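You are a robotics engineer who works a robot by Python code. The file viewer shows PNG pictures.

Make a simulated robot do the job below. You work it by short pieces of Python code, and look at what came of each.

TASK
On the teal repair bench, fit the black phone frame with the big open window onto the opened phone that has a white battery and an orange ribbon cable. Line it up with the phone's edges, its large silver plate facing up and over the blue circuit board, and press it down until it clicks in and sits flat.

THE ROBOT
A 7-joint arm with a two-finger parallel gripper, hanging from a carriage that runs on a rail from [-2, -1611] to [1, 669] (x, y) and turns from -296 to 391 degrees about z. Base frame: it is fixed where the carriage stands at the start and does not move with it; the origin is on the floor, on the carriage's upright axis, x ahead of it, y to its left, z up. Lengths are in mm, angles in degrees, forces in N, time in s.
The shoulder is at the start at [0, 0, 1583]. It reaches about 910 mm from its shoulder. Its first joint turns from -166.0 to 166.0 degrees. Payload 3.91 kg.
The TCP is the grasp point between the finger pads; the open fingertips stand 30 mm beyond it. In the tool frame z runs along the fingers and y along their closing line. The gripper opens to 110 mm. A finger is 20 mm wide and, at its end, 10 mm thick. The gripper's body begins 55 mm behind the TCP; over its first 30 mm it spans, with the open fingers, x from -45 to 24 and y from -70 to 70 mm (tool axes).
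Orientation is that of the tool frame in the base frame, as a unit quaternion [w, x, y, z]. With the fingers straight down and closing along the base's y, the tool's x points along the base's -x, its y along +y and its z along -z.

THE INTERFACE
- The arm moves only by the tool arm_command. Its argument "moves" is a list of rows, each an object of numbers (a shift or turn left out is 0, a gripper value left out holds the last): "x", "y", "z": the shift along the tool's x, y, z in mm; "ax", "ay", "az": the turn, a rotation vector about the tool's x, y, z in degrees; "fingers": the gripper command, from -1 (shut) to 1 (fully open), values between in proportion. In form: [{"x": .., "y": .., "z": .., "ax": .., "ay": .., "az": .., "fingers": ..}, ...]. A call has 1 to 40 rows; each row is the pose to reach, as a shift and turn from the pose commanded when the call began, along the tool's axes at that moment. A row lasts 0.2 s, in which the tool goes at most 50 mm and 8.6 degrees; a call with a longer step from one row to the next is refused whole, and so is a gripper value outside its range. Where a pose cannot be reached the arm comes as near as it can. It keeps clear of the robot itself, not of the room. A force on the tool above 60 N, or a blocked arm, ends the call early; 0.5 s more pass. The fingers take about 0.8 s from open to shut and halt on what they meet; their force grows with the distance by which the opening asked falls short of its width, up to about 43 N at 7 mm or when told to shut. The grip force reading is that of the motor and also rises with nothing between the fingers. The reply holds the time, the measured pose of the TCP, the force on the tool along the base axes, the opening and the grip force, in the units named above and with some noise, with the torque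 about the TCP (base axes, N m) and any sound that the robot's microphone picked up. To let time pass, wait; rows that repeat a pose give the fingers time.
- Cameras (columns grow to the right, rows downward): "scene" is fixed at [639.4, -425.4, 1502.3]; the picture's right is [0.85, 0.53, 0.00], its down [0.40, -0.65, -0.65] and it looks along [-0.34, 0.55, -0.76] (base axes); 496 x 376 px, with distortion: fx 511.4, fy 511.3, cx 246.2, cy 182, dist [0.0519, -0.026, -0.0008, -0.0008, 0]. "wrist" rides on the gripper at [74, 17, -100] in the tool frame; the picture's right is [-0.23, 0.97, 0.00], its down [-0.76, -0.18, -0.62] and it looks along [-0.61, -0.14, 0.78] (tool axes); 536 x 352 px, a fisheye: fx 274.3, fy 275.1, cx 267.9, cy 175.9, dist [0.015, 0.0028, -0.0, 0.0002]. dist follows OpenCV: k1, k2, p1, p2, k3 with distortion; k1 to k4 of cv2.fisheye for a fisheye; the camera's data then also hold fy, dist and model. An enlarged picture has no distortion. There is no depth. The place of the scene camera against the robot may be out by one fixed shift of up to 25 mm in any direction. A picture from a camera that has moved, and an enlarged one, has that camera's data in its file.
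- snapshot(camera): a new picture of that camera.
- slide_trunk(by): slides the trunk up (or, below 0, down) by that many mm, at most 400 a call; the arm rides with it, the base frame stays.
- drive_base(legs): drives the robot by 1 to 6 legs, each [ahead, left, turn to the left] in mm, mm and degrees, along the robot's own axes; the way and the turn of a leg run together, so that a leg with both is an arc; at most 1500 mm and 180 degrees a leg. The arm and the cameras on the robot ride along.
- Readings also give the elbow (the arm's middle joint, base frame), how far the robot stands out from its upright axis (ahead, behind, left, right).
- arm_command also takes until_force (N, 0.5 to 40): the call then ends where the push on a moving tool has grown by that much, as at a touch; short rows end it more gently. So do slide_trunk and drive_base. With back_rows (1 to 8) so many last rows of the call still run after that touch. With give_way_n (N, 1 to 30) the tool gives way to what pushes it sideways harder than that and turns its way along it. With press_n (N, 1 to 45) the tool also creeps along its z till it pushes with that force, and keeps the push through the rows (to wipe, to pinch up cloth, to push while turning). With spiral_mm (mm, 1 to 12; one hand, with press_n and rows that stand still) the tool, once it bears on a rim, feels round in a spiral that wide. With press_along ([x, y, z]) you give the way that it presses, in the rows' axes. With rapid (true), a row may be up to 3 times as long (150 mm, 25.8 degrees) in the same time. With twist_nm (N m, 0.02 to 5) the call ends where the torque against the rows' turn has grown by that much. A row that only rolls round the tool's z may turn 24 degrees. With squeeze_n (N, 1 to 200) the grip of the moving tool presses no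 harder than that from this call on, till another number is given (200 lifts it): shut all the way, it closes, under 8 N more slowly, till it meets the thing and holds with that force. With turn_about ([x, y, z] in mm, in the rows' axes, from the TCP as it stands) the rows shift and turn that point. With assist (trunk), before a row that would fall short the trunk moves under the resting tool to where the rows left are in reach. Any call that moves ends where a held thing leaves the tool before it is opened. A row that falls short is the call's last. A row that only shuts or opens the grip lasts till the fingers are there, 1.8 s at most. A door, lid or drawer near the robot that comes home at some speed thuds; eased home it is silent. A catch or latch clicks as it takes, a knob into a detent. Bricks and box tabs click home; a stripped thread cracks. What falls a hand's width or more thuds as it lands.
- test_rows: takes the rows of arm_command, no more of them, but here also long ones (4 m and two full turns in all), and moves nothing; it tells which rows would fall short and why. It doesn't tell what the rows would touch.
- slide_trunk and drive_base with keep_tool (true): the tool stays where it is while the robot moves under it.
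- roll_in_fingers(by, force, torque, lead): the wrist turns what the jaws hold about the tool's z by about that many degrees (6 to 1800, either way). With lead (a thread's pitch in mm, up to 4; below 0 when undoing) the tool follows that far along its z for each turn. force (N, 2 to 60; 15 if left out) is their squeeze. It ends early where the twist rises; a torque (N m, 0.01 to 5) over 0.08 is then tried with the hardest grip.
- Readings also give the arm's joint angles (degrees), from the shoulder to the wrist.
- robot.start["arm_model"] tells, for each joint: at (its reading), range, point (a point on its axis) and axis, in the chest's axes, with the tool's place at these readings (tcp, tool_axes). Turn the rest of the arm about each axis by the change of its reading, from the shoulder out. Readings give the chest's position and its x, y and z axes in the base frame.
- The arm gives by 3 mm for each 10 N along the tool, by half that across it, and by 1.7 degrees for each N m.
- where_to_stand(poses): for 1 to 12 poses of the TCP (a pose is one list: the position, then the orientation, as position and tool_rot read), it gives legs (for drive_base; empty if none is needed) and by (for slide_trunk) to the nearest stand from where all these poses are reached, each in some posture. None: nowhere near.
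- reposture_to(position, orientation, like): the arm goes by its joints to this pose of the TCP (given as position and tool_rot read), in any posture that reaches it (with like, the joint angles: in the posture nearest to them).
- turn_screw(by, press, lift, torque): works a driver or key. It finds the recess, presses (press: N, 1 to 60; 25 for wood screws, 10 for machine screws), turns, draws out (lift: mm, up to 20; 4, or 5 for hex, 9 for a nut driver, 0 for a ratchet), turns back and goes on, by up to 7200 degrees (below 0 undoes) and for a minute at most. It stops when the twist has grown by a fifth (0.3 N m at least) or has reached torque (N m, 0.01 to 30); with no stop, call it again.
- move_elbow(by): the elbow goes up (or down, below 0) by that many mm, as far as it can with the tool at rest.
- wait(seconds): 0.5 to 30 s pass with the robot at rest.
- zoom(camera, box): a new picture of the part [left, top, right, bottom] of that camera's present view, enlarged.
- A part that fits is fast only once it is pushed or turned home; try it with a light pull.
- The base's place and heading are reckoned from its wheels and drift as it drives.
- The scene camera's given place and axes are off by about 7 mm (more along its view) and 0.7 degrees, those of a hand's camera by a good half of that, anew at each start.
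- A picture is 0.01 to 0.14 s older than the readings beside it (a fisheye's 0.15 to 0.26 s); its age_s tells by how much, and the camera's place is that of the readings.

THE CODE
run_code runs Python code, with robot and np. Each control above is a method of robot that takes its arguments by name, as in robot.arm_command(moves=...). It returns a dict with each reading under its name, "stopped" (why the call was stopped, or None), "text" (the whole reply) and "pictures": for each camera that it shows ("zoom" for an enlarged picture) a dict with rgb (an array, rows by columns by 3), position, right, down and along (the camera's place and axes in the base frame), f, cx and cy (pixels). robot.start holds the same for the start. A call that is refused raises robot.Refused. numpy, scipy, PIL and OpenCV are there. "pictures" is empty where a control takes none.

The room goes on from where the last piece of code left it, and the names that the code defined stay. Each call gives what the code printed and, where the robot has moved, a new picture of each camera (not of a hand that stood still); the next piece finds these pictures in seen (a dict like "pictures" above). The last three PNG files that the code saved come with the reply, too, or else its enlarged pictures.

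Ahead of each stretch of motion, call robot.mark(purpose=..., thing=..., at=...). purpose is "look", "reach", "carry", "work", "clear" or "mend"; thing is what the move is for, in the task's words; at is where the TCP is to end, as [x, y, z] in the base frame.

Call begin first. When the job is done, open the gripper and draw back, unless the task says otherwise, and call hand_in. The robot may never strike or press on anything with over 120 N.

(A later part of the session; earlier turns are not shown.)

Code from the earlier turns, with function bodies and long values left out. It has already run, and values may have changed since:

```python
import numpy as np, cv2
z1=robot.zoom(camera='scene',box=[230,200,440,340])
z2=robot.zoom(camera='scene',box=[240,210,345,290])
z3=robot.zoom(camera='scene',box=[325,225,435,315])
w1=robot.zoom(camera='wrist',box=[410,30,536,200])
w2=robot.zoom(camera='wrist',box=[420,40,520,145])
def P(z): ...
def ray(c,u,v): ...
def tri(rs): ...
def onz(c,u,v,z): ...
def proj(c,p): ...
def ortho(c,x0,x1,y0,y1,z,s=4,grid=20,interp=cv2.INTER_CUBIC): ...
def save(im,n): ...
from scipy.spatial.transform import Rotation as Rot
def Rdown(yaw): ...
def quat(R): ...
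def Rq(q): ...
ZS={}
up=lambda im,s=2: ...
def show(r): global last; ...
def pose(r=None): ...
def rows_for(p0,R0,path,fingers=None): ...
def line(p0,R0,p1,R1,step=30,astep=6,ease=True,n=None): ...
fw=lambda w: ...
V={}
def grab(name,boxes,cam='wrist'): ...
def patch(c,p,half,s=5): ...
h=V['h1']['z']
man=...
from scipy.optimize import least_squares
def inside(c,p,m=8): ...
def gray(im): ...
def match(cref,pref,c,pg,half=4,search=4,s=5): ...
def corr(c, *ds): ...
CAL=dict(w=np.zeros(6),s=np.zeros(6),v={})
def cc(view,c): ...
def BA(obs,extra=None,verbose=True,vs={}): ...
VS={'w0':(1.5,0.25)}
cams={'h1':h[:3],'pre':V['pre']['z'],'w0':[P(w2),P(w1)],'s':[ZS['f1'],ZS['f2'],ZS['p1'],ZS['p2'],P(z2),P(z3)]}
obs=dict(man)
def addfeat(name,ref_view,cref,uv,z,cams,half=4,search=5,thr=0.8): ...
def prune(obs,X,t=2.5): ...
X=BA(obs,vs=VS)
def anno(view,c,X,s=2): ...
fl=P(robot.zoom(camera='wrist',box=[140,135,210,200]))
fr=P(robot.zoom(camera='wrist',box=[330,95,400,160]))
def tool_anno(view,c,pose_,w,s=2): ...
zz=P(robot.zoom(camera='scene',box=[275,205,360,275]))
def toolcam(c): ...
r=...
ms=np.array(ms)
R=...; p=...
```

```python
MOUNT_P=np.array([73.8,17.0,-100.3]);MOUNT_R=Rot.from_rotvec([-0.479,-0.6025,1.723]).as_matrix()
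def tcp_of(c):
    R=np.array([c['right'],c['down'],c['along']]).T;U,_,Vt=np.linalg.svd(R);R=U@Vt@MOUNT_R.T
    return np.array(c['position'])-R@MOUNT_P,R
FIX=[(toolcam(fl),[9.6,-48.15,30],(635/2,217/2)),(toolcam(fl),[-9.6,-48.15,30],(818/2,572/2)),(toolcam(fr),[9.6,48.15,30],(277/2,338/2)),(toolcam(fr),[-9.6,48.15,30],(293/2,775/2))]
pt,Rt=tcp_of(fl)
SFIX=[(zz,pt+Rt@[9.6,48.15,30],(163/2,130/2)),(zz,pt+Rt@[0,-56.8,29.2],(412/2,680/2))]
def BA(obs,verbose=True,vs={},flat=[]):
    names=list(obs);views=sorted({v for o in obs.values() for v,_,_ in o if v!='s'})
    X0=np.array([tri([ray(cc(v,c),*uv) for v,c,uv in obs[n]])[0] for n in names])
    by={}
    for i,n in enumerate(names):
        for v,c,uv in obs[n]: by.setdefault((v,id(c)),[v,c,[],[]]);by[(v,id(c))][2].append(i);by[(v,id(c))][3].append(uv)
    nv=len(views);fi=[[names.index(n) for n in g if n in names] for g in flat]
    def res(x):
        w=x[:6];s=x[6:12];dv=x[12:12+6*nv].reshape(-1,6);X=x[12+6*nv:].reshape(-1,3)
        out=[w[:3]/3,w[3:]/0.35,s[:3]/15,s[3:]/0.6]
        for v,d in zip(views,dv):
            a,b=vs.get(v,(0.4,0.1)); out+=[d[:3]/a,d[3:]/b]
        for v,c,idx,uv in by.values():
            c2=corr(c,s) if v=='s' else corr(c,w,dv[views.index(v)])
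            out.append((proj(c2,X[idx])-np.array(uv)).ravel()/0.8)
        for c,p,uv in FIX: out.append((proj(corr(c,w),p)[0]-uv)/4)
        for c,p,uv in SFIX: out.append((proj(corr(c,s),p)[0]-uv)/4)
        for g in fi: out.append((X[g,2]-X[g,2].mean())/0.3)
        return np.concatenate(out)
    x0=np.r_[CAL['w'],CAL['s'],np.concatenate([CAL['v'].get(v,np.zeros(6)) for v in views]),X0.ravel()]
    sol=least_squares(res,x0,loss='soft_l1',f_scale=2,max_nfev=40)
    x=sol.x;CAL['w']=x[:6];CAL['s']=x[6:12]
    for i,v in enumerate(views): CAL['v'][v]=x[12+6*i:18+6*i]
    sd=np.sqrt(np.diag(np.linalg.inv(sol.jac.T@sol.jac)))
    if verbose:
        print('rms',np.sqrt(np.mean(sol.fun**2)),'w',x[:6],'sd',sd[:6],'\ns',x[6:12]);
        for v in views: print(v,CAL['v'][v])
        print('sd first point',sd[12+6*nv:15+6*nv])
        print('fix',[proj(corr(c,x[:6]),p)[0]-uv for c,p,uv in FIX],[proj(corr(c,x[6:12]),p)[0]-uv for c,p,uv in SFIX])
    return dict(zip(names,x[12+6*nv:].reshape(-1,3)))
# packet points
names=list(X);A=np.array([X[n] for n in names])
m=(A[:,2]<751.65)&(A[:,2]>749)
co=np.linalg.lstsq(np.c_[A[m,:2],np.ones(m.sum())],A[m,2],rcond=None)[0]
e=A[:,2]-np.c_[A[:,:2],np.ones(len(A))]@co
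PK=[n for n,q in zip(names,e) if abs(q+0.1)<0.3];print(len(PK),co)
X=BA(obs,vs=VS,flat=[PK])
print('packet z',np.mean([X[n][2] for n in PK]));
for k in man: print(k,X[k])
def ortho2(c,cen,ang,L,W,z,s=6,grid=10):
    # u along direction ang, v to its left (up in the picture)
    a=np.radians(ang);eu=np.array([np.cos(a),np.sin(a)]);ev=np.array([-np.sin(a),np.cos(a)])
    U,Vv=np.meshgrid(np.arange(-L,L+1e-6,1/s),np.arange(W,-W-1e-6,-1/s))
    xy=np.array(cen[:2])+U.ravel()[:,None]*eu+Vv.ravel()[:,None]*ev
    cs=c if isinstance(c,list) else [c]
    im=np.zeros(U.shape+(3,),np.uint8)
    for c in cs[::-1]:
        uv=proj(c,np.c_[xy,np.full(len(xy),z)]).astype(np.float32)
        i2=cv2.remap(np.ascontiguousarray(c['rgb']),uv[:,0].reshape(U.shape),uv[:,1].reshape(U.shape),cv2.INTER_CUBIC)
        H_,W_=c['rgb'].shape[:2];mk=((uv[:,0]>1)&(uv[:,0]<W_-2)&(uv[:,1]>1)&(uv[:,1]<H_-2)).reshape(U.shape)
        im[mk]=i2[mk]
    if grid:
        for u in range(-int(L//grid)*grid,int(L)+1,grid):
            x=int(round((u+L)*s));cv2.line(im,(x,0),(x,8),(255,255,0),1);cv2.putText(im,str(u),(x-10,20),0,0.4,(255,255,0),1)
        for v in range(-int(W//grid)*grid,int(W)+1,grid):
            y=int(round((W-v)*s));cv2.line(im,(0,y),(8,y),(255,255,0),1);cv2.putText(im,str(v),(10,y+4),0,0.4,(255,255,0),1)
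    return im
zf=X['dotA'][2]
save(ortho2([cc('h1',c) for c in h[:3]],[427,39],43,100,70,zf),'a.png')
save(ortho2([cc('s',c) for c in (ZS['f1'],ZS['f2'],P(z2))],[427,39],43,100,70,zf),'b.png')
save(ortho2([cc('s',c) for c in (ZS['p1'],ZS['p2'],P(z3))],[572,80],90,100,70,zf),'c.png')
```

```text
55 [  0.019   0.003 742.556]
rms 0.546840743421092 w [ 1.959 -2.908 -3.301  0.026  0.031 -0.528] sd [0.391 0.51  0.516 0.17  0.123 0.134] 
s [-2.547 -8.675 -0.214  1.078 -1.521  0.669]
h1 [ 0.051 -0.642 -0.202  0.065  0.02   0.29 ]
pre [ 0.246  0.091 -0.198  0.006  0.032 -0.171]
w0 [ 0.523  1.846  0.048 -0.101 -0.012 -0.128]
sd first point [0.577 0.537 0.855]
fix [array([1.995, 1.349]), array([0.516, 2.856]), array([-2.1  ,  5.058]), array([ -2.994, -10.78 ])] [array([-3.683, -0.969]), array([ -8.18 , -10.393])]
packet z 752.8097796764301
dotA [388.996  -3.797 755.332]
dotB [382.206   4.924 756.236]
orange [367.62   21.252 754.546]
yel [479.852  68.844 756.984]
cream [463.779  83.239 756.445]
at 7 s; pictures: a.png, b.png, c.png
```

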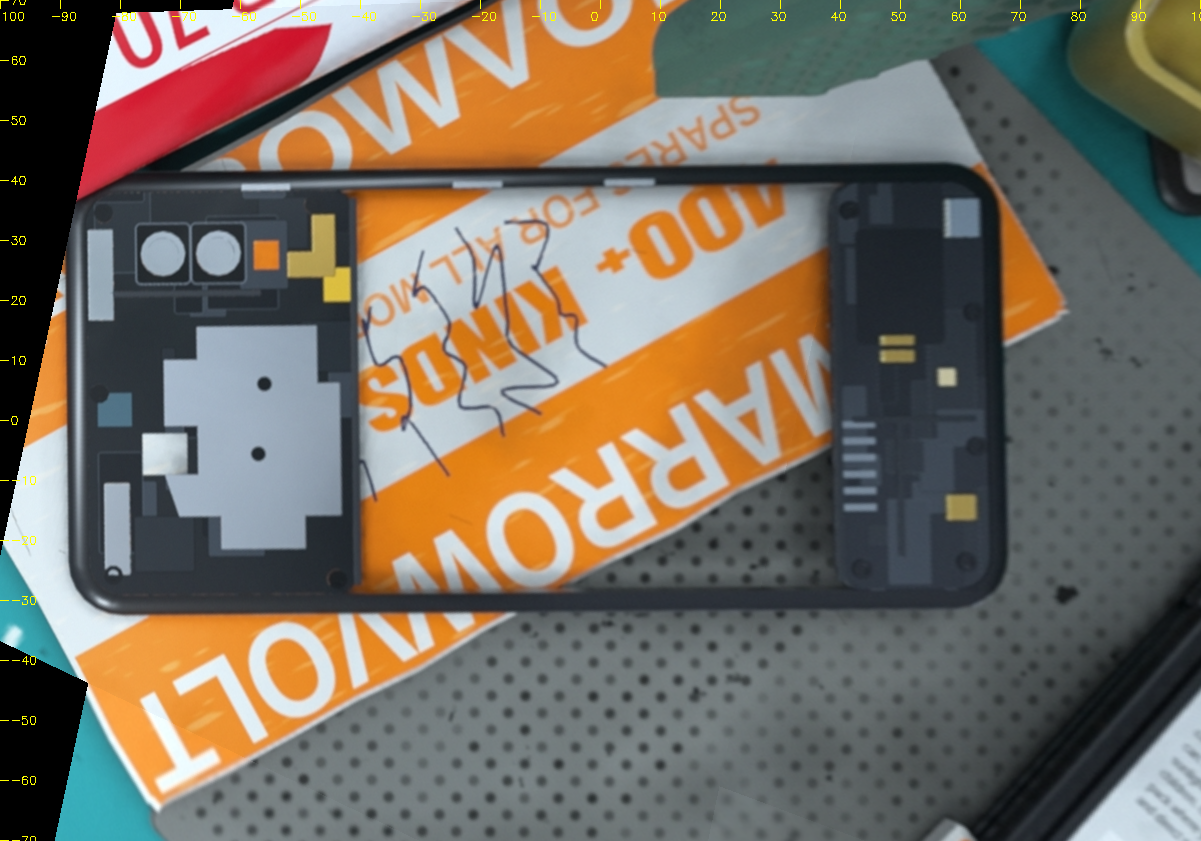

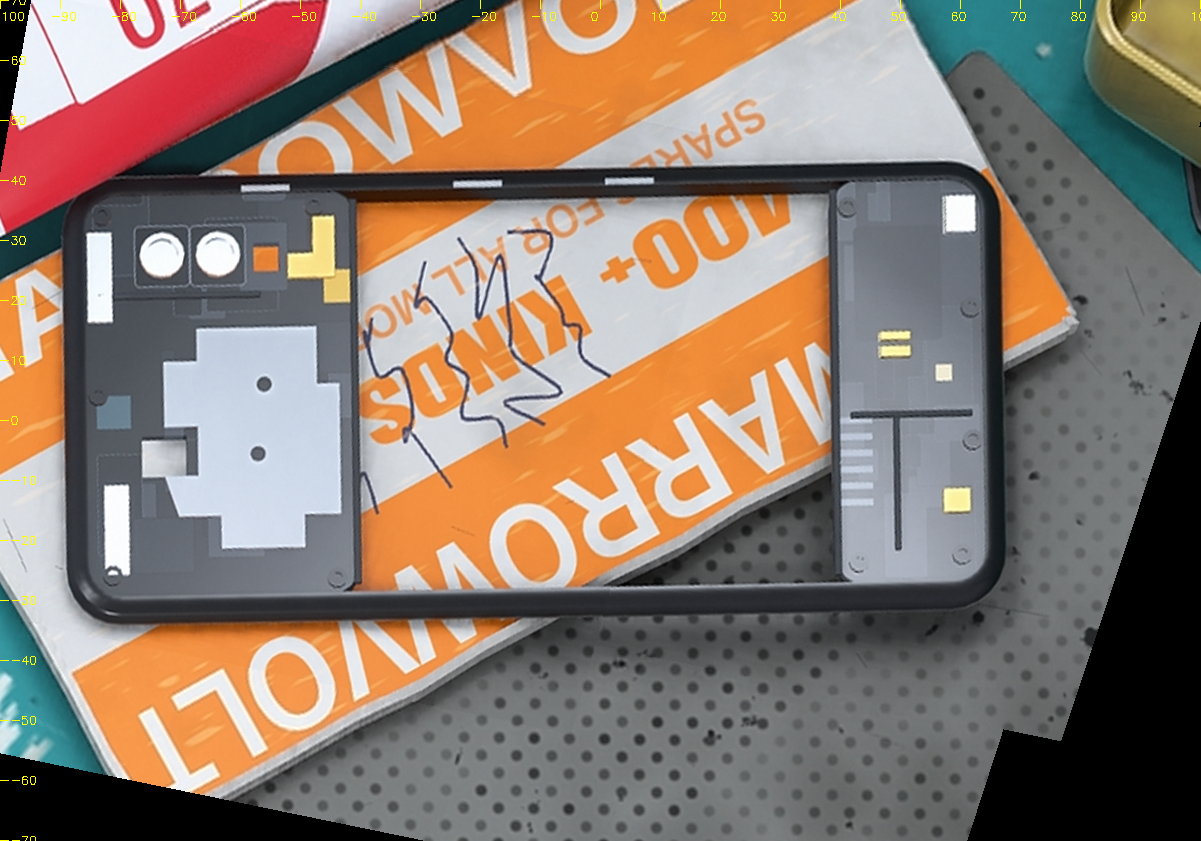

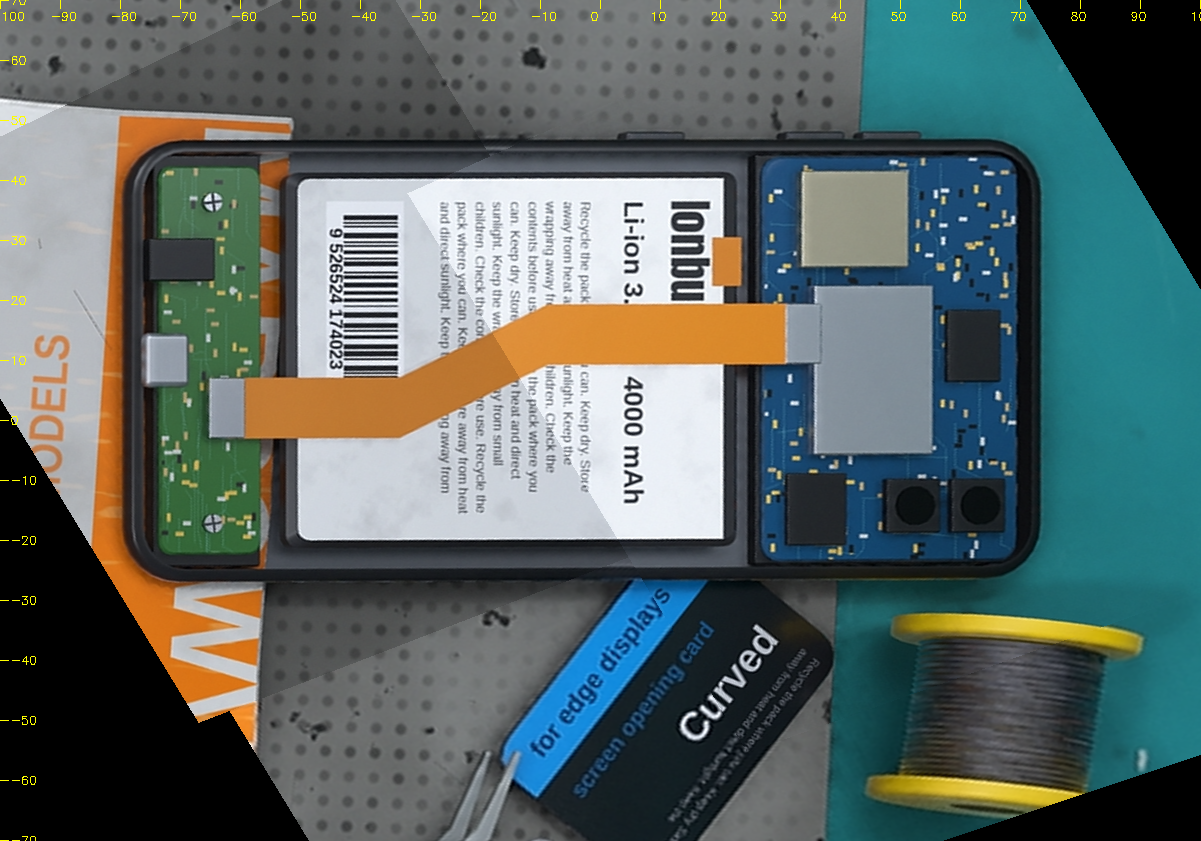

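```python
hx=[P(robot.zoom(camera='wrist',box=b)) for b in ([120,50,230,160],[200,130,310,240],[80,135,170,245],[175,185,275,250])]
sx=[P(robot.zoom(camera='scene',box=b)) for b in ([262,265,345,328],[315,290,420,370],[325,228,400,290])]
V['h1'].update(hx=hx,sx=sx)
cams={'h1':h[:3],'pre':V['pre']['z'],'w0':[P(w2),P(w1)],'s':[ZS['f1'],ZS['f2'],ZS['p1'],ZS['p2'],P(z2),P(z3)]+sx}
save(np.vstack([np.hstack(hx_) for hx_ in ([hx[0]['rgb'],hx[1]['rgb']],[hx[2]['rgb'],hx[3]['rgb']])]),'a.png')
save(ortho2([cc('h1',c) for c in hx+h[:2]],[520,30],0,110,120,747.5,s=4),'b.png')
save(ortho2([cc('s',c) for c in cams['s']],[520,30],0,110,120,747.5,s=4),'c.png')
```

```text
at 7 s; pictures: a.png, b.png, c.png
```

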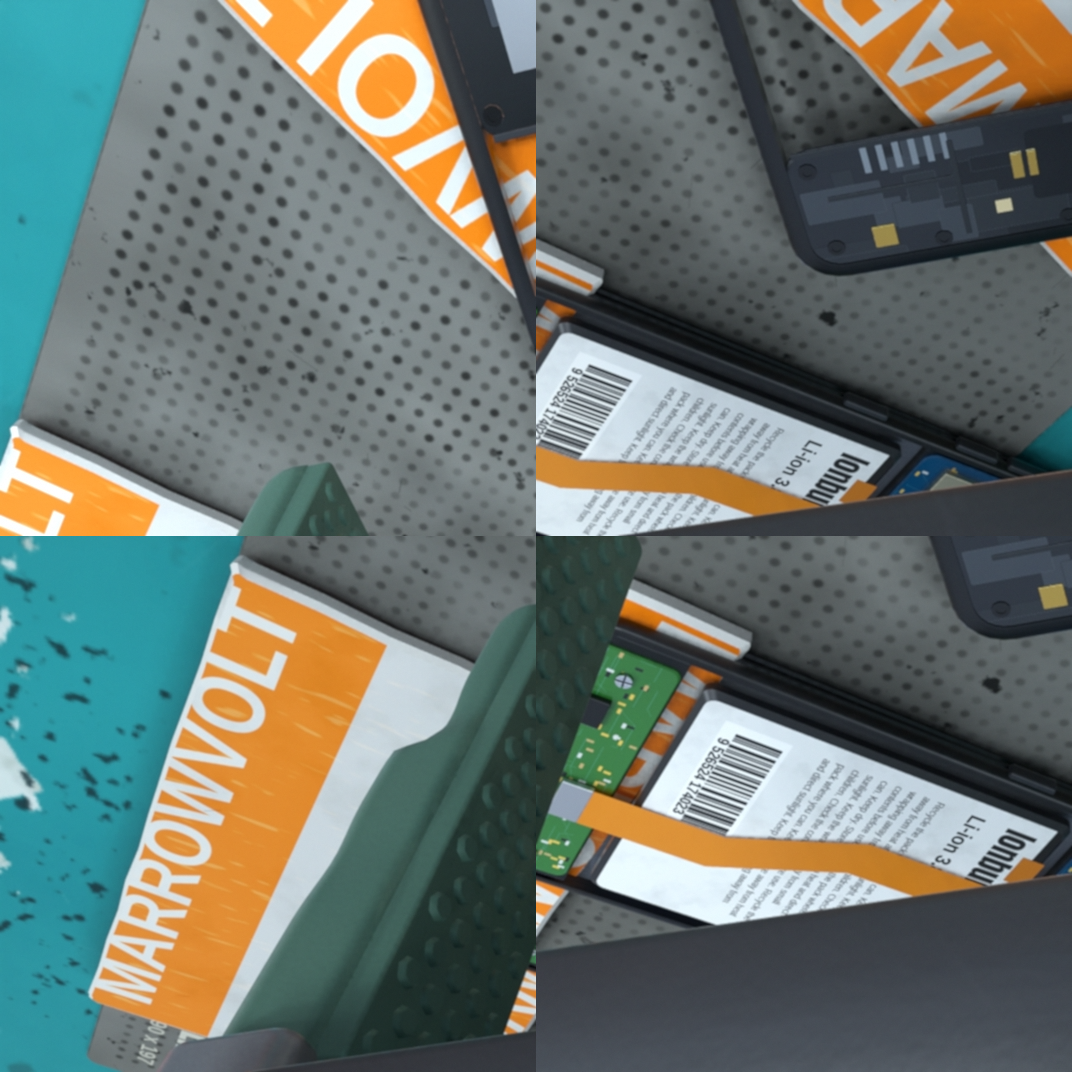

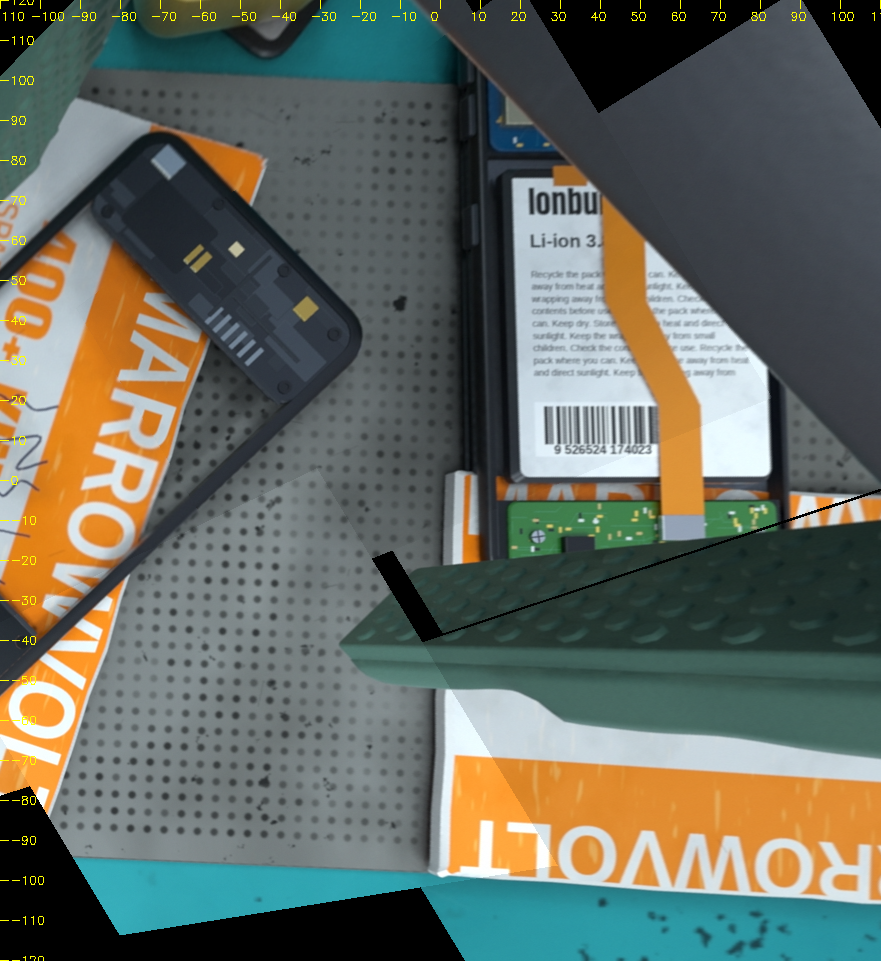

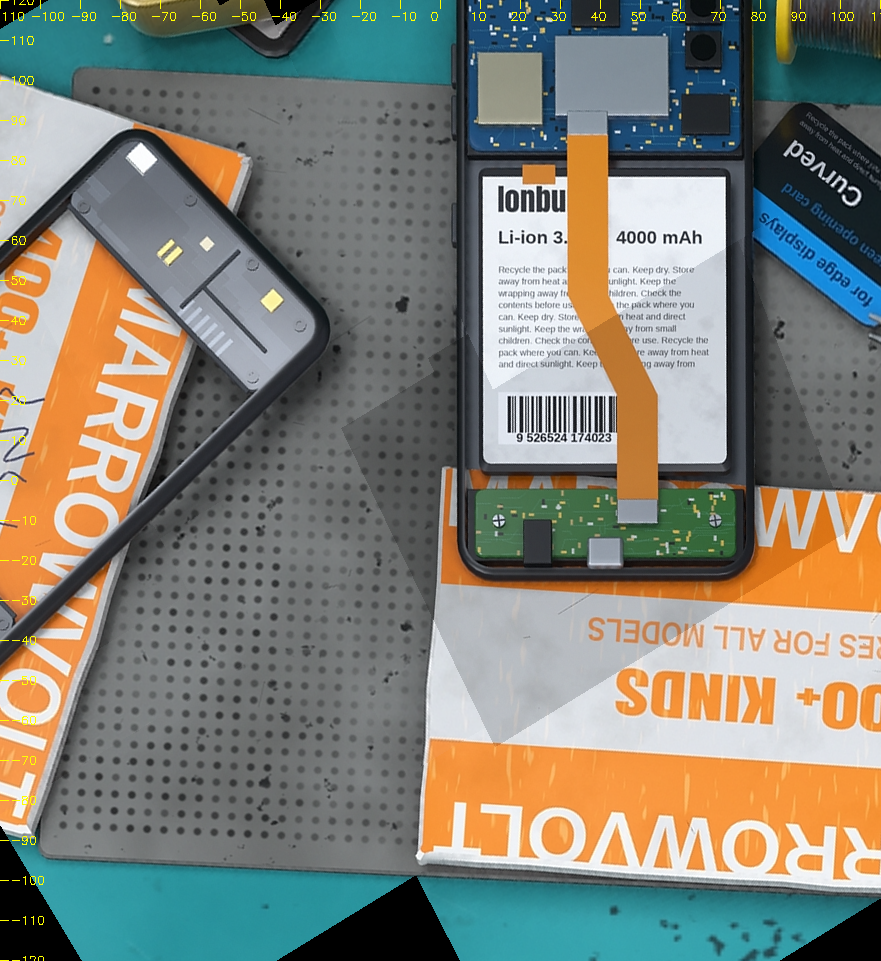

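```python
def addxy(name,p,cams,ref,half=5,search=2,thr=0.7,minn=2):
    p=np.array(p,float);cor=p+np.array([[1,1,0],[1,-1,0],[-1,1,0],[-1,-1,0]])*half
    pick={}
    for v,cs in cams.items():
        for c in cs:
            if inside(cc(v,c),cor,4): pick[v]=c;break
    if ref not in pick: return
    cr=cc(ref,pick[ref]);o=[(ref,pick[ref],tuple(proj(cr,p)[0]))]
    for v,c in pick.items():
        if v==ref: continue
        q,s_=match(cr,p,cc(v,c),p,half,search)
        if s_>thr: o.append((v,c,tuple(q)))
    if len(o)>=minn: obs[name]=o;return [v for v,_,_ in o]
cams['h1']=[hx[3],hx[0],hx[1],hx[2]]+h[:3]
cams['s']=[ZS['f1'],ZS['f2'],ZS['p1'],ZS['p2'],P(z2),P(z3),sx[1],P(z1)]
MAT=[]
for i,(u,v) in enumerate([(-80,-75),(-50,-75),(-20,-75),(-70,-45),(-45,-50),(-20,-57),(-60,-15),(-35,-15),(-45,0),(-15,5),(-10,43),(-12,70),(-32,80),(-25,60),(-55,18),(-12,88)]):
    print(i,addxy(f'm{i}',[520+u,30+v,747.5],cams,'h1',half=6,search=2));MAT.append(f'm{i}')
zs_=cc('s',P(z3))
for i,(u,v) in enumerate([(14.5,-10),(19,14),(30,11),(40,12),(17,68),(28,70),(18,60),(28,60),(20,45),(30,35),(60,45),(65,32),(68,4),(12,4),(60,-6),(25,76),(13,88),(49,-6)]):
    p=np.array([520+u,30+v,747.5]);uv=proj(zs_,p)[0];p=onz(zs_,*uv,755)
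    print('p',i,addxy(f'p{i}',p,cams,'h1',half=3.5,search=4))
for i,(u,v) in enumerate([(10,-88),(40,-89),(70,-90),(95,-92),(3,-66)]):
    p=np.array([520+u,30+v,747.5]);uv=proj(zs_,p)[0];p=onz(zs_,*uv,752)
    print('k',i,addxy(f'k{i}',p,cams,'h1',half=4,search=4))
X=BA(obs,vs=VS,flat=[MAT],verbose=False);prune(obs,X,3);X=BA(obs,vs=VS,flat=[MAT])
def plane(ns):
    A=np.array([X[n] for n in ns if n in X]);c0=A.mean(0)
    co=np.linalg.lstsq(A[:,:2]-c0[:2],A[:,2]-c0[2],rcond=None)[0]
    return c0,np.degrees(co),np.std(A[:,2]-c0[2]-(A[:,:2]-c0[:2])@co)
print('packet',plane(PK));print('mat',plane(MAT))
for n in X:
    if n[0] in 'pkm' or n in man: print(n,X[n],[v for v,_,_ in obs[n]])
```

```text
0 ['h1', 'pre', 'w0', 's']
1 ['h1', 'pre', 'w0', 's']
2 ['h1', 's']
3 ['h1', 'pre', 'w0', 's']
4 ['h1', 'pre', 'w0', 's']
5 ['h1', 'pre', 'w0', 's']
6 ['h1', 'pre', 'w0', 's']
7 ['h1', 'pre', 'w0', 's']
8 ['h1', 'pre', 'w0', 's']
9 ['h1', 'pre', 'w0', 's']
10 ['h1', 'pre', 'w0', 's']
11 ['h1', 'pre', 'w0', 's']
12 ['h1', 'pre', 'w0', 's']
13 ['h1', 's']
14 ['h1', 'pre', 'w0']
15 ['h1', 'pre', 'w0', 's']
p 0 ['h1', 'w0', 's']
p 1 ['h1', 'w0', 's']
p 2 ['h1', 'w0', 's']
p 3 ['h1', 'w0', 's']
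p 4 ['h1', 'w0', 's']
p 5 ['h1', 'w0', 's']
p 6 ['h1', 'w0', 's']
p 7 ['h1', 'w0', 's']
p 8 ['h1', 'w0', 's']
p 9 ['h1', 'w0', 's']
p 10 None
p 11 None
p 12 ['h1', 'w0', 's']
p 13 ['h1', 'w0', 's']
p 14 ['h1', 's']
p 15 ['h1', 'w0', 's']
p 16 ['h1', 'w0']
p 17 ['h1', 'w0', 's']
k 0 ['h1', 's']
k 1 ['h1', 's']
k 2 ['h1', 's']
k 3 ['h1', 's']
k 4 ['h1', 's']
rms 0.48043755010257544 w [ 1.76  -3.972 -3.358 -0.374  0.097 -0.507] sd [0.378 0.52  0.507 0.173 0.119 0.132] 
s [-8.419 -9.446  1.595  1.007 -1.155  0.35 ]
h1 [ 0.069 -0.174 -0.54   0.081 -0.061  0.229]
pre [ 0.17  -0.162  0.082 -0.053  0.1   -0.17 ]
w0 [ 0.2    1.029  0.335 -0.082  0.079 -0.092]
sd first point [0.548 0.527 0.874]
fix [array([1.629, 1.304]), array([0.493, 2.046]), array([-1.329,  5.556]), array([ -2.755, -10.944])] [array([-3.674, -0.827]), array([-8.023, -9.06 ])]
packet (array([416.881,  35.513, 753.524]), array([1.309, 0.195]), np.float64(0.05770407936374577))
mat (array([483.963,  27.434, 748.35 ]), array([ 0.046, -0.012]), np.float64(0.022922026016578476))
dotA [389.516  -3.785 755.764] ['h1', 'pre', 's', 'w0']
dotB [382.728   4.925 756.623] ['h1', 'pre', 's', 'w0']
orange [368.167  21.245 754.811] ['h1', 'pre', 's', 'w0']
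yel [480.116  68.751 758.27 ] ['h1', 'pre', 's', 'w0']
cream [464.079  83.131 757.626] ['h1', 'pre', 's', 'w0']
m0 [440.426 -44.864 748.312] ['h1', 'pre', 'w0', 's']
m1 [470.439 -44.879 748.335] ['h1', 'pre', 'w0', 's']
m2 [500.45  -44.866 748.404] ['h1', 's']
m3 [450.439 -14.935 748.338] ['h1', 'pre', 'w0', 's']
m4 [475.475 -19.925 748.354] ['h1', 'pre', 'w0', 's']
m5 [500.504 -26.907 748.392] ['h1', 'pre', 'w0', 's']
m6 [460.518  15.011 748.333] ['h1', 'pre', 'w0', 's']
m7 [485.629  15.081 748.34 ] ['h1', 'pre', 'w0', 's']
m8 [475.564  30.04  748.31 ] ['h1', 'pre', 'w0', 's']
m9 [505.655  35.091 748.361] ['h1', 'pre', 'w0', 's']
m10 [510.786  73.157 748.35 ] ['h1', 'pre', 'w0', 's']
m11 [508.804 100.214 748.332] ['h1', 'pre', 'w0', 's']
m12 [488.7   110.248 748.347] ['h1', 'pre', 'w0', 's']
m13 [495.669  90.158 748.394] ['h1', 's']
m14 [465.51   48.045 748.374] ['h1', 'pre', 'w0']
m15 [508.838 118.273 748.327] ['h1', 'pre', 'w0', 's']
p0 [534.288  15.512 757.849] ['h1', 'w0', 's']
p1 [539.423  39.234 757.222] ['h1', 'w0', 's']
p2 [550.285  36.313 757.249] ['h1', 'w0', 's']
p3 [560.193  37.318 757.262] ['h1', 'w0', 's']
p4 [538.794  93.106 756.018] ['h1', 'w0', 's']
p5 [549.841  95.166 755.968] ['h1', 'w0', 's']
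p6 [539.571  85.075 756.203] ['h1', 'w0', 's']
p7 [549.616  85.132 756.141] ['h1', 'w0', 's']
p8 [541.17   70.057 756.543] ['h1', 'w0', 's']
p9 [550.894  60.133 756.74 ] ['h1', 'w0', 's']
p12 [587.653  29.396 757.47 ] ['h1', 'w0', 's']
p13 [532.342  29.339 757.314] ['h1', 'w0', 's']
p14 [580.332  19.641 756.993] ['h1', 's']
p15 [546.838 101.181 755.983] ['h1', 'w0', 's']
p16 [536.264 113.94  754.632] ['h1', 'w0']
p17 [568.074  19.412 758.07 ] ['h1', 'w0', 's']
k0 [528.984 -59.387 755.171] ['h1', 's']
k1 [558.616 -60.425 755.156] ['h1', 's']
k2 [588.278 -61.424 755.2  ] ['h1', 's']
k3 [612.975 -63.372 755.293] ['h1', 's']
k4 [522.601 -37.887 754.66 ] ['h1', 's']
at 7 s; pictures: none, as the robot has not moved
```

```python
def orthoP(cs,cen,R,L,W,s=6,grid=10):
    # plane through cen with axes R[:,0] (right), R[:,1] (up)
    U,Vv=np.meshgrid(np.arange(-L,L+1e-6,1/s),np.arange(W,-W-1e-6,-1/s))
    pts=np.array(cen)+U.ravel()[:,None]*R[:,0]+Vv.ravel()[:,None]*R[:,1]
    im=np.zeros(U.shape+(3,),np.uint8)
    for c in cs[::-1]:
        uv=proj(c,pts).astype(np.float32)
        i2=cv2.remap(np.ascontiguousarray(c['rgb']),uv[:,0].reshape(U.shape),uv[:,1].reshape(U.shape),cv2.INTER_CUBIC)
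        H_,W_=c['rgb'].shape[:2];mk=((uv[:,0]>1)&(uv[:,0]<W_-2)&(uv[:,1]>1)&(uv[:,1]<H_-2)).reshape(U.shape)
        im[mk]=i2[mk]
    if grid:
        for u in range(-int(L//grid)*grid,int(L)+1,grid):
            x=int(round((u+L)*s));cv2.line(im,(x,0),(x,8),(255,255,0),1);cv2.putText(im,str(u),(x-10,20),0,0.4,(255,255,0),1)
        for v in range(-int(W//grid)*grid,int(W)+1,grid):
            y=int(round((W-v)*s));cv2.line(im,(0,y),(8,y),(255,255,0),1);cv2.putText(im,str(v),(10,y+4),0,0.4,(255,255,0),1)
    return im
def axes(ang,sx_,sy_):
    n=np.array([-np.tan(np.radians(sx_)),-np.tan(np.radians(sy_)),1]);n/=np.linalg.norm(n)
    e=np.array([np.cos(np.radians(ang)),np.sin(np.radians(ang)),0]);e[2]=-(e@n)/n[2];e/=np.linalg.norm(e)
    return np.c_[e,np.cross(n,e),n]
def rrect(L,W,r,n=12):
    pts=[]
    for (sx_,sy_,a0) in ((1,1,0),(-1,1,90),(-1,-1,180),(1,-1,270)):
        for a in np.radians(np.linspace(a0,a0+90,n)): pts.append([sx_*(L/2-r)+r*np.cos(a),sy_*(W/2-r)+r*np.sin(a)])
    return np.array(pts)
def draw(im,pts,L,W,s,col=(0,255,0),closed=True):
    uv=np.c_[(pts[:,0]+L)*s,(W-pts[:,1])*s]
    cv2.polylines(im,[np.round(uv*16).astype(np.int32)],closed,col,1,cv2.LINE_AA,4);return im
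gam=lambda im,g=0.55:(255*(im/255.)**g).astype(np.uint8)
RF=axes(43.6,1.31,0.2);CF=np.array([415.8,35.3,755.6])
im=orthoP([cc('h1',c) for c in h[:3]],CF,RF,90,65,s=8)
draw(im,rrect(155,73,9),90,65,8)
for sg in (1,-1): draw(im,np.array([[-26,41*sg],[-6,41*sg],[-6,51*sg],[-26,51*sg]]),90,65,8,(255,0,255))
save(im,'a.png')
RP=axes(90,0.05,-1.25);CP=np.array([562.3,78,756.3])
im=gam(orthoP([cc('s',c) for c in (ZS['p1'],ZS['p2'],P(z3))],CP,RP,90,65,s=8))
draw(im,rrect(155,73,9),90,65,8);save(im,'b.png')
zs2=P(robot.zoom(camera='wrist',box=[195,180,255,220]));zs3=P(robot.zoom(camera='wrist',box=[245,195,305,235]))
save(gam(up(np.hstack([zs2['rgb'],zs3['rgb']]),1.5)),'c.png')
```

```text
at 7 s; pictures: a.png, b.png, c.png
```

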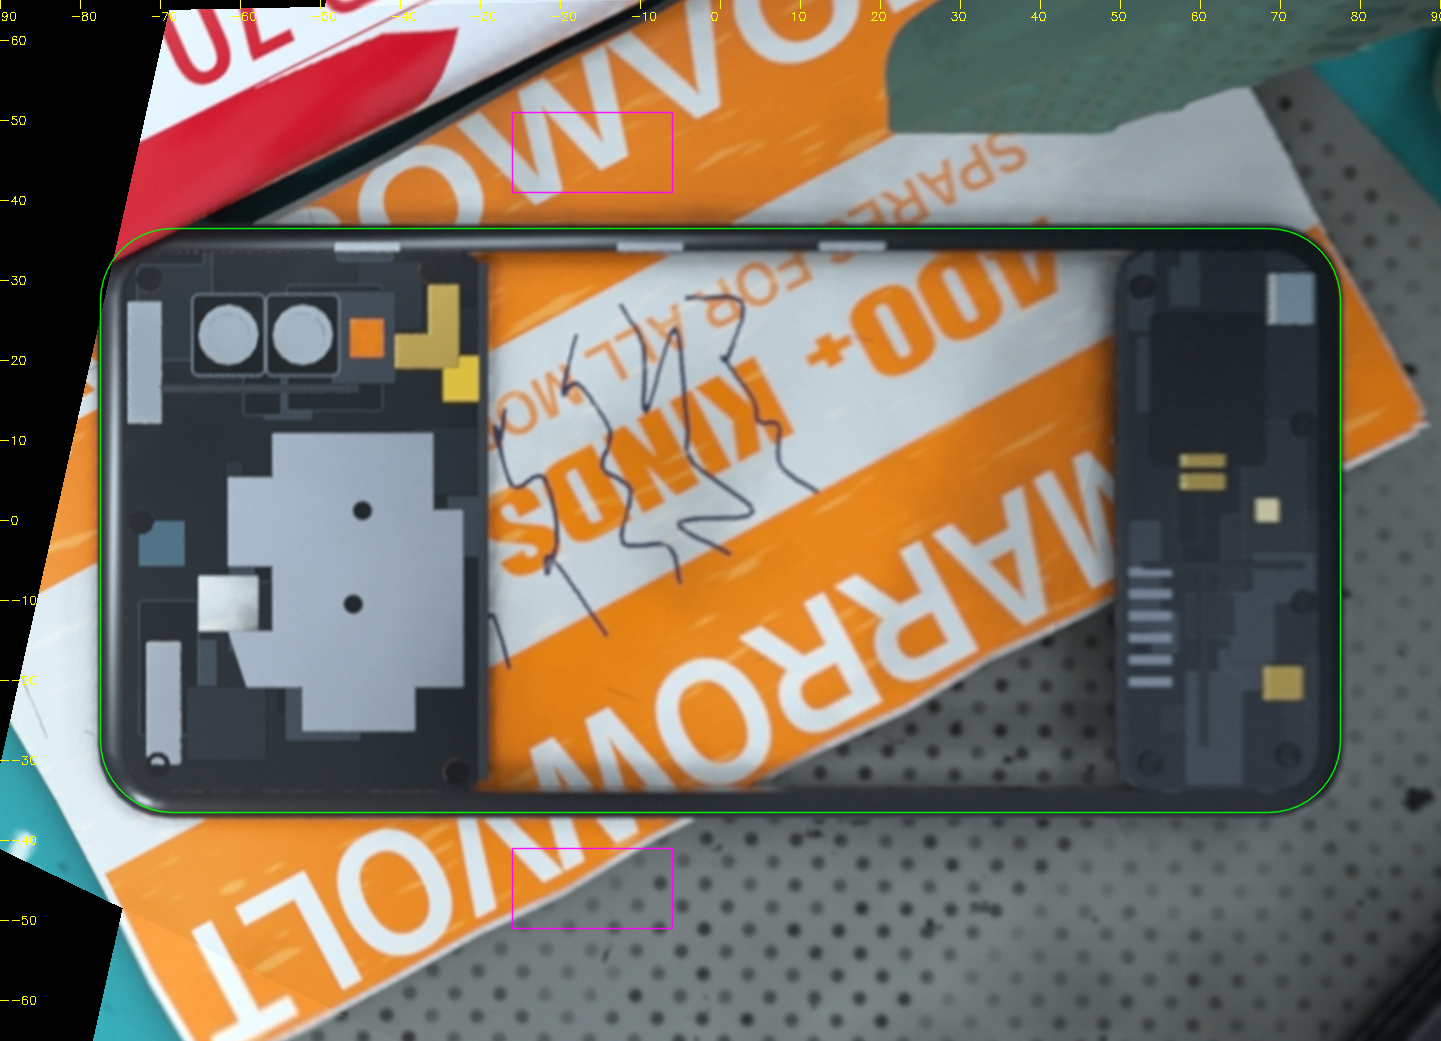

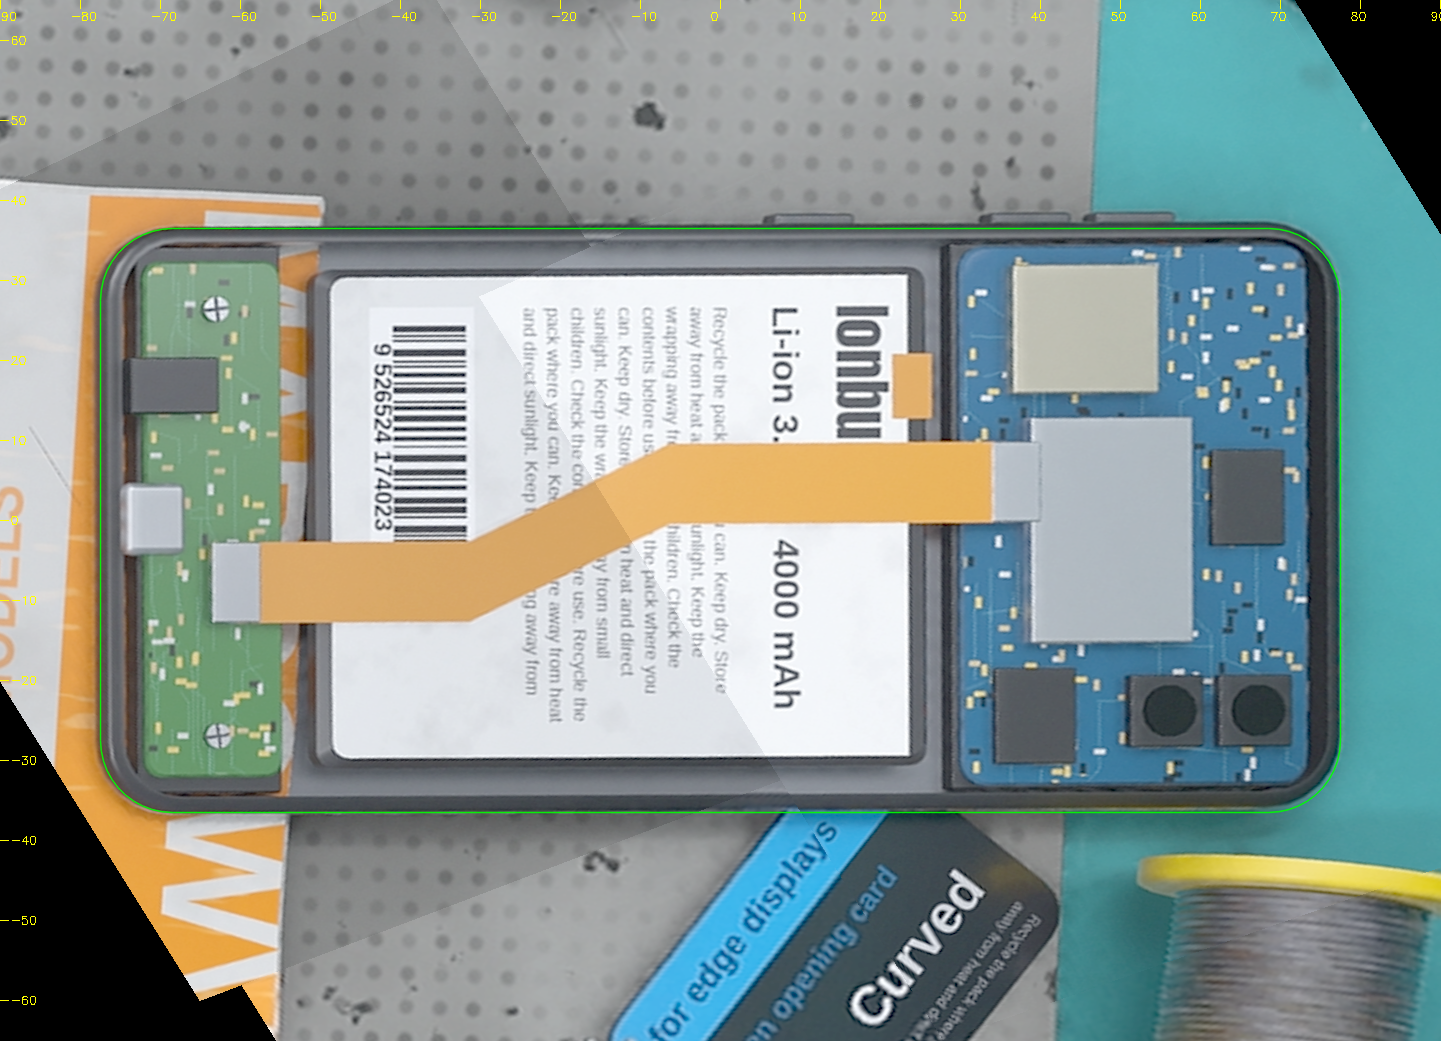

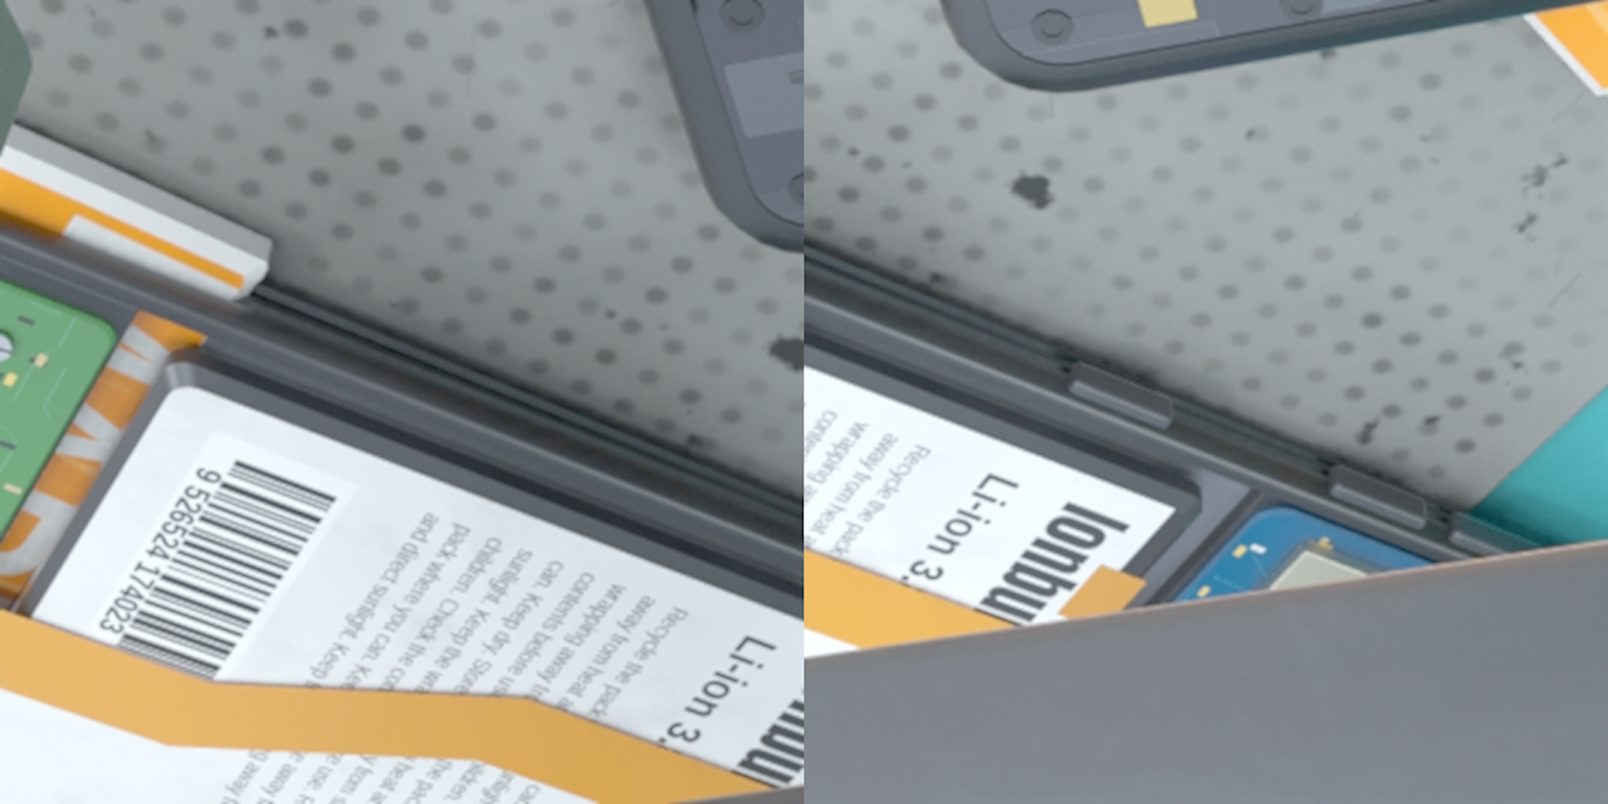

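```python
RG=RF@np.diag([-1.,1,-1]);PG=CF+RF@[-16,0,27.9]
robot.mark(purpose='reach',thing='black phone frame',at=[float(a) for a in PG])
r=robot.slide_trunk(by=-190,keep_tool=True);show(r)
```

```text
time_s: 10.5
position: [427.7, 33.0, 835.4]
tool_rot: [0.0, -0.373, 0.928, -0.001]
contact_force: [-0.2, 0.2, 0.3]
moment: [0.01, -0.05, 0.03]
grip_width: 96.3
gripper_force: 0.1
joint angles: [6.4, 13.8, -27.5, 99.8, 6.6, -111.9, -21.1]
elbow: [118.7, -92.5, 943.7]
trunk travel left (down, up): [-206.0, 374.0]
robot x, y, heading: [0.9, -96.6, -0.4]
stands out: [483.0, 94.0, 187.0, 94.0]
chest position: [0.8, -96.3, 1283.8]
chest axes: [[1.0, -0.0017, 0.0], [0.0017, 1.0, 0.0], [0.0, 0.0, 1.0]]
at 11 s; pictures: scene, wrist
```

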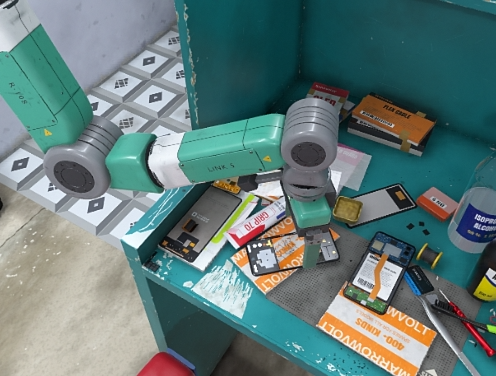

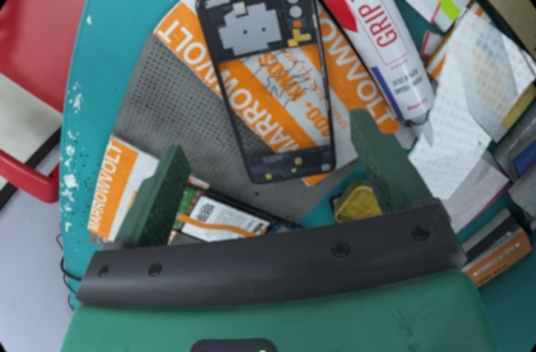

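```python
def true_tcp(view,c):
    c2=cc(view,c);m=corr(toolcam(c),CAL['w'])
    Rc=np.array([c2['right'],c2['down'],c2['along']]).T;Rm=np.array([m['right'],m['down'],m['along']]).T
    R=Rc@Rm.T;return c2['position']-R@m['position'],R
def locate(view,zs,names,half=3.5,thr=0.8,add=False):
    CAL['v'].setdefault(view,np.zeros(6))
    for search in (4,1.5):
        got=[]
        for n in names:
            if n not in X or n not in obs: continue
            if search>2 and n[0]=='m': continue
            v0,c0,uv0=obs[n][0];p=X[n];hf=6 if n[0]=='m' else half
            cor=p+np.array([[1,1,0],[1,-1,0],[-1,1,0],[-1,-1,0]])*hf
            for c in zs:
                if inside(cc(view,c),cor,4):
                    q,s_=match(cc(v0,c0),onz(cc(v0,c0),*uv0,p[2]),cc(view,c),p,hf,search)
                    if s_>thr: got.append((n,c,q))
                    break
        def res(d): return np.concatenate([proj(corr(c,CAL['w'],d),X[n])[0]-q for n,c,q in got]+[d[:3]/3,d[3:]/0.5])
        sol=least_squares(res,CAL['v'][view],loss='cauchy',f_scale=1.5);CAL['v'][view]=sol.x
    e=np.linalg.norm(sol.fun[:-6].reshape(-1,2),axis=1)
    print(view,'n',len(got),'med err',np.median(e),'d',sol.x)
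    if add:
        for (n,c,q),ee in zip(got,e):
            if ee<3: obs[n]=[o for o in obs[n] if o[0]!=view]+[(view,c,tuple(q))]
    return true_tcp(view,zs[0])
def delta(p,R,p1,R1): return np.r_[R.T@(p1-p),Rot.from_matrix(R.T@R1).as_rotvec(degrees=True)]
zs=grab('h2',[[180,0,360,118],[205,90,375,202],[120,50,230,160]])
pT,RT=locate('h2',zs,list(X))
print(pT,delta(pT,RT,PG,RG))
path=line(pT,RT,PG+RF[:,2]*10,RG,step=15)
r=robot.arm_command(moves=rows_for(pT,RT,path,fw(83)));show(r)
zs=grab('g1',[[150,0,390,150],[190,110,360,220],[60,60,200,200]])
pT,RT=locate('g1',zs,list(X),add=True)
print(pT,delta(pT,RT,PG,RG))
save(up(zs[0]['rgb']),'a.png');save(up(zs[1]['rgb']),'b.png')
zz2=P(robot.zoom(camera='scene',box=[245,215,335,285]));save(tool_anno('s',zz2,(pT,RT),83),'c.png')
```

```text
h2 n 117 med err 0.22603114243088002 d [ 0.832  0.559  0.937 -0.066  0.206 -0.09 ]
[427.641  34.403 834.338] [24.467  9.509 51.097  0.58  -1.032  0.387]
time_s: 11.9
position: [404.1, 21.7, 792.2]
tool_rot: [0.01, -0.37, 0.929, 0.001]
contact_force: [-0.3, -0.2, -0.2]
moment: [0.0, 0.0, -0.01]
grip_width: 83.0
gripper_force: 0.1
joint angles: [8.4, 6.8, -27.2, 100.7, 3.3, -105.5, -23.9]
elbow: [77.6, -92.5, 937.9]
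joints allow a turn about the tool's z of: [200.0, -150.0]
trunk travel left (down, up): [-206.0, 374.0]
robot x, y, heading: [0.9, -96.6, -0.4]
stands out: [458.0, 94.0, 176.0, 94.0]
chest position: [0.8, -96.4, 1283.9]
chest axes: [[1.0, -0.0017, 0.0], [0.0017, 1.0, 0.0], [0.0, 0.0, 1.0]]
g1 n 102 med err 0.2485902273493385 d [ 0.53   3.866 -0.412  0.465  0.481 -0.49 ]
[403.955  25.463 794.636] [ 1.305 -0.608 11.435  0.462 -0.401  0.38 ]
at 12 s; pictures: scene, wrist, a.png, b.png, c.png
```

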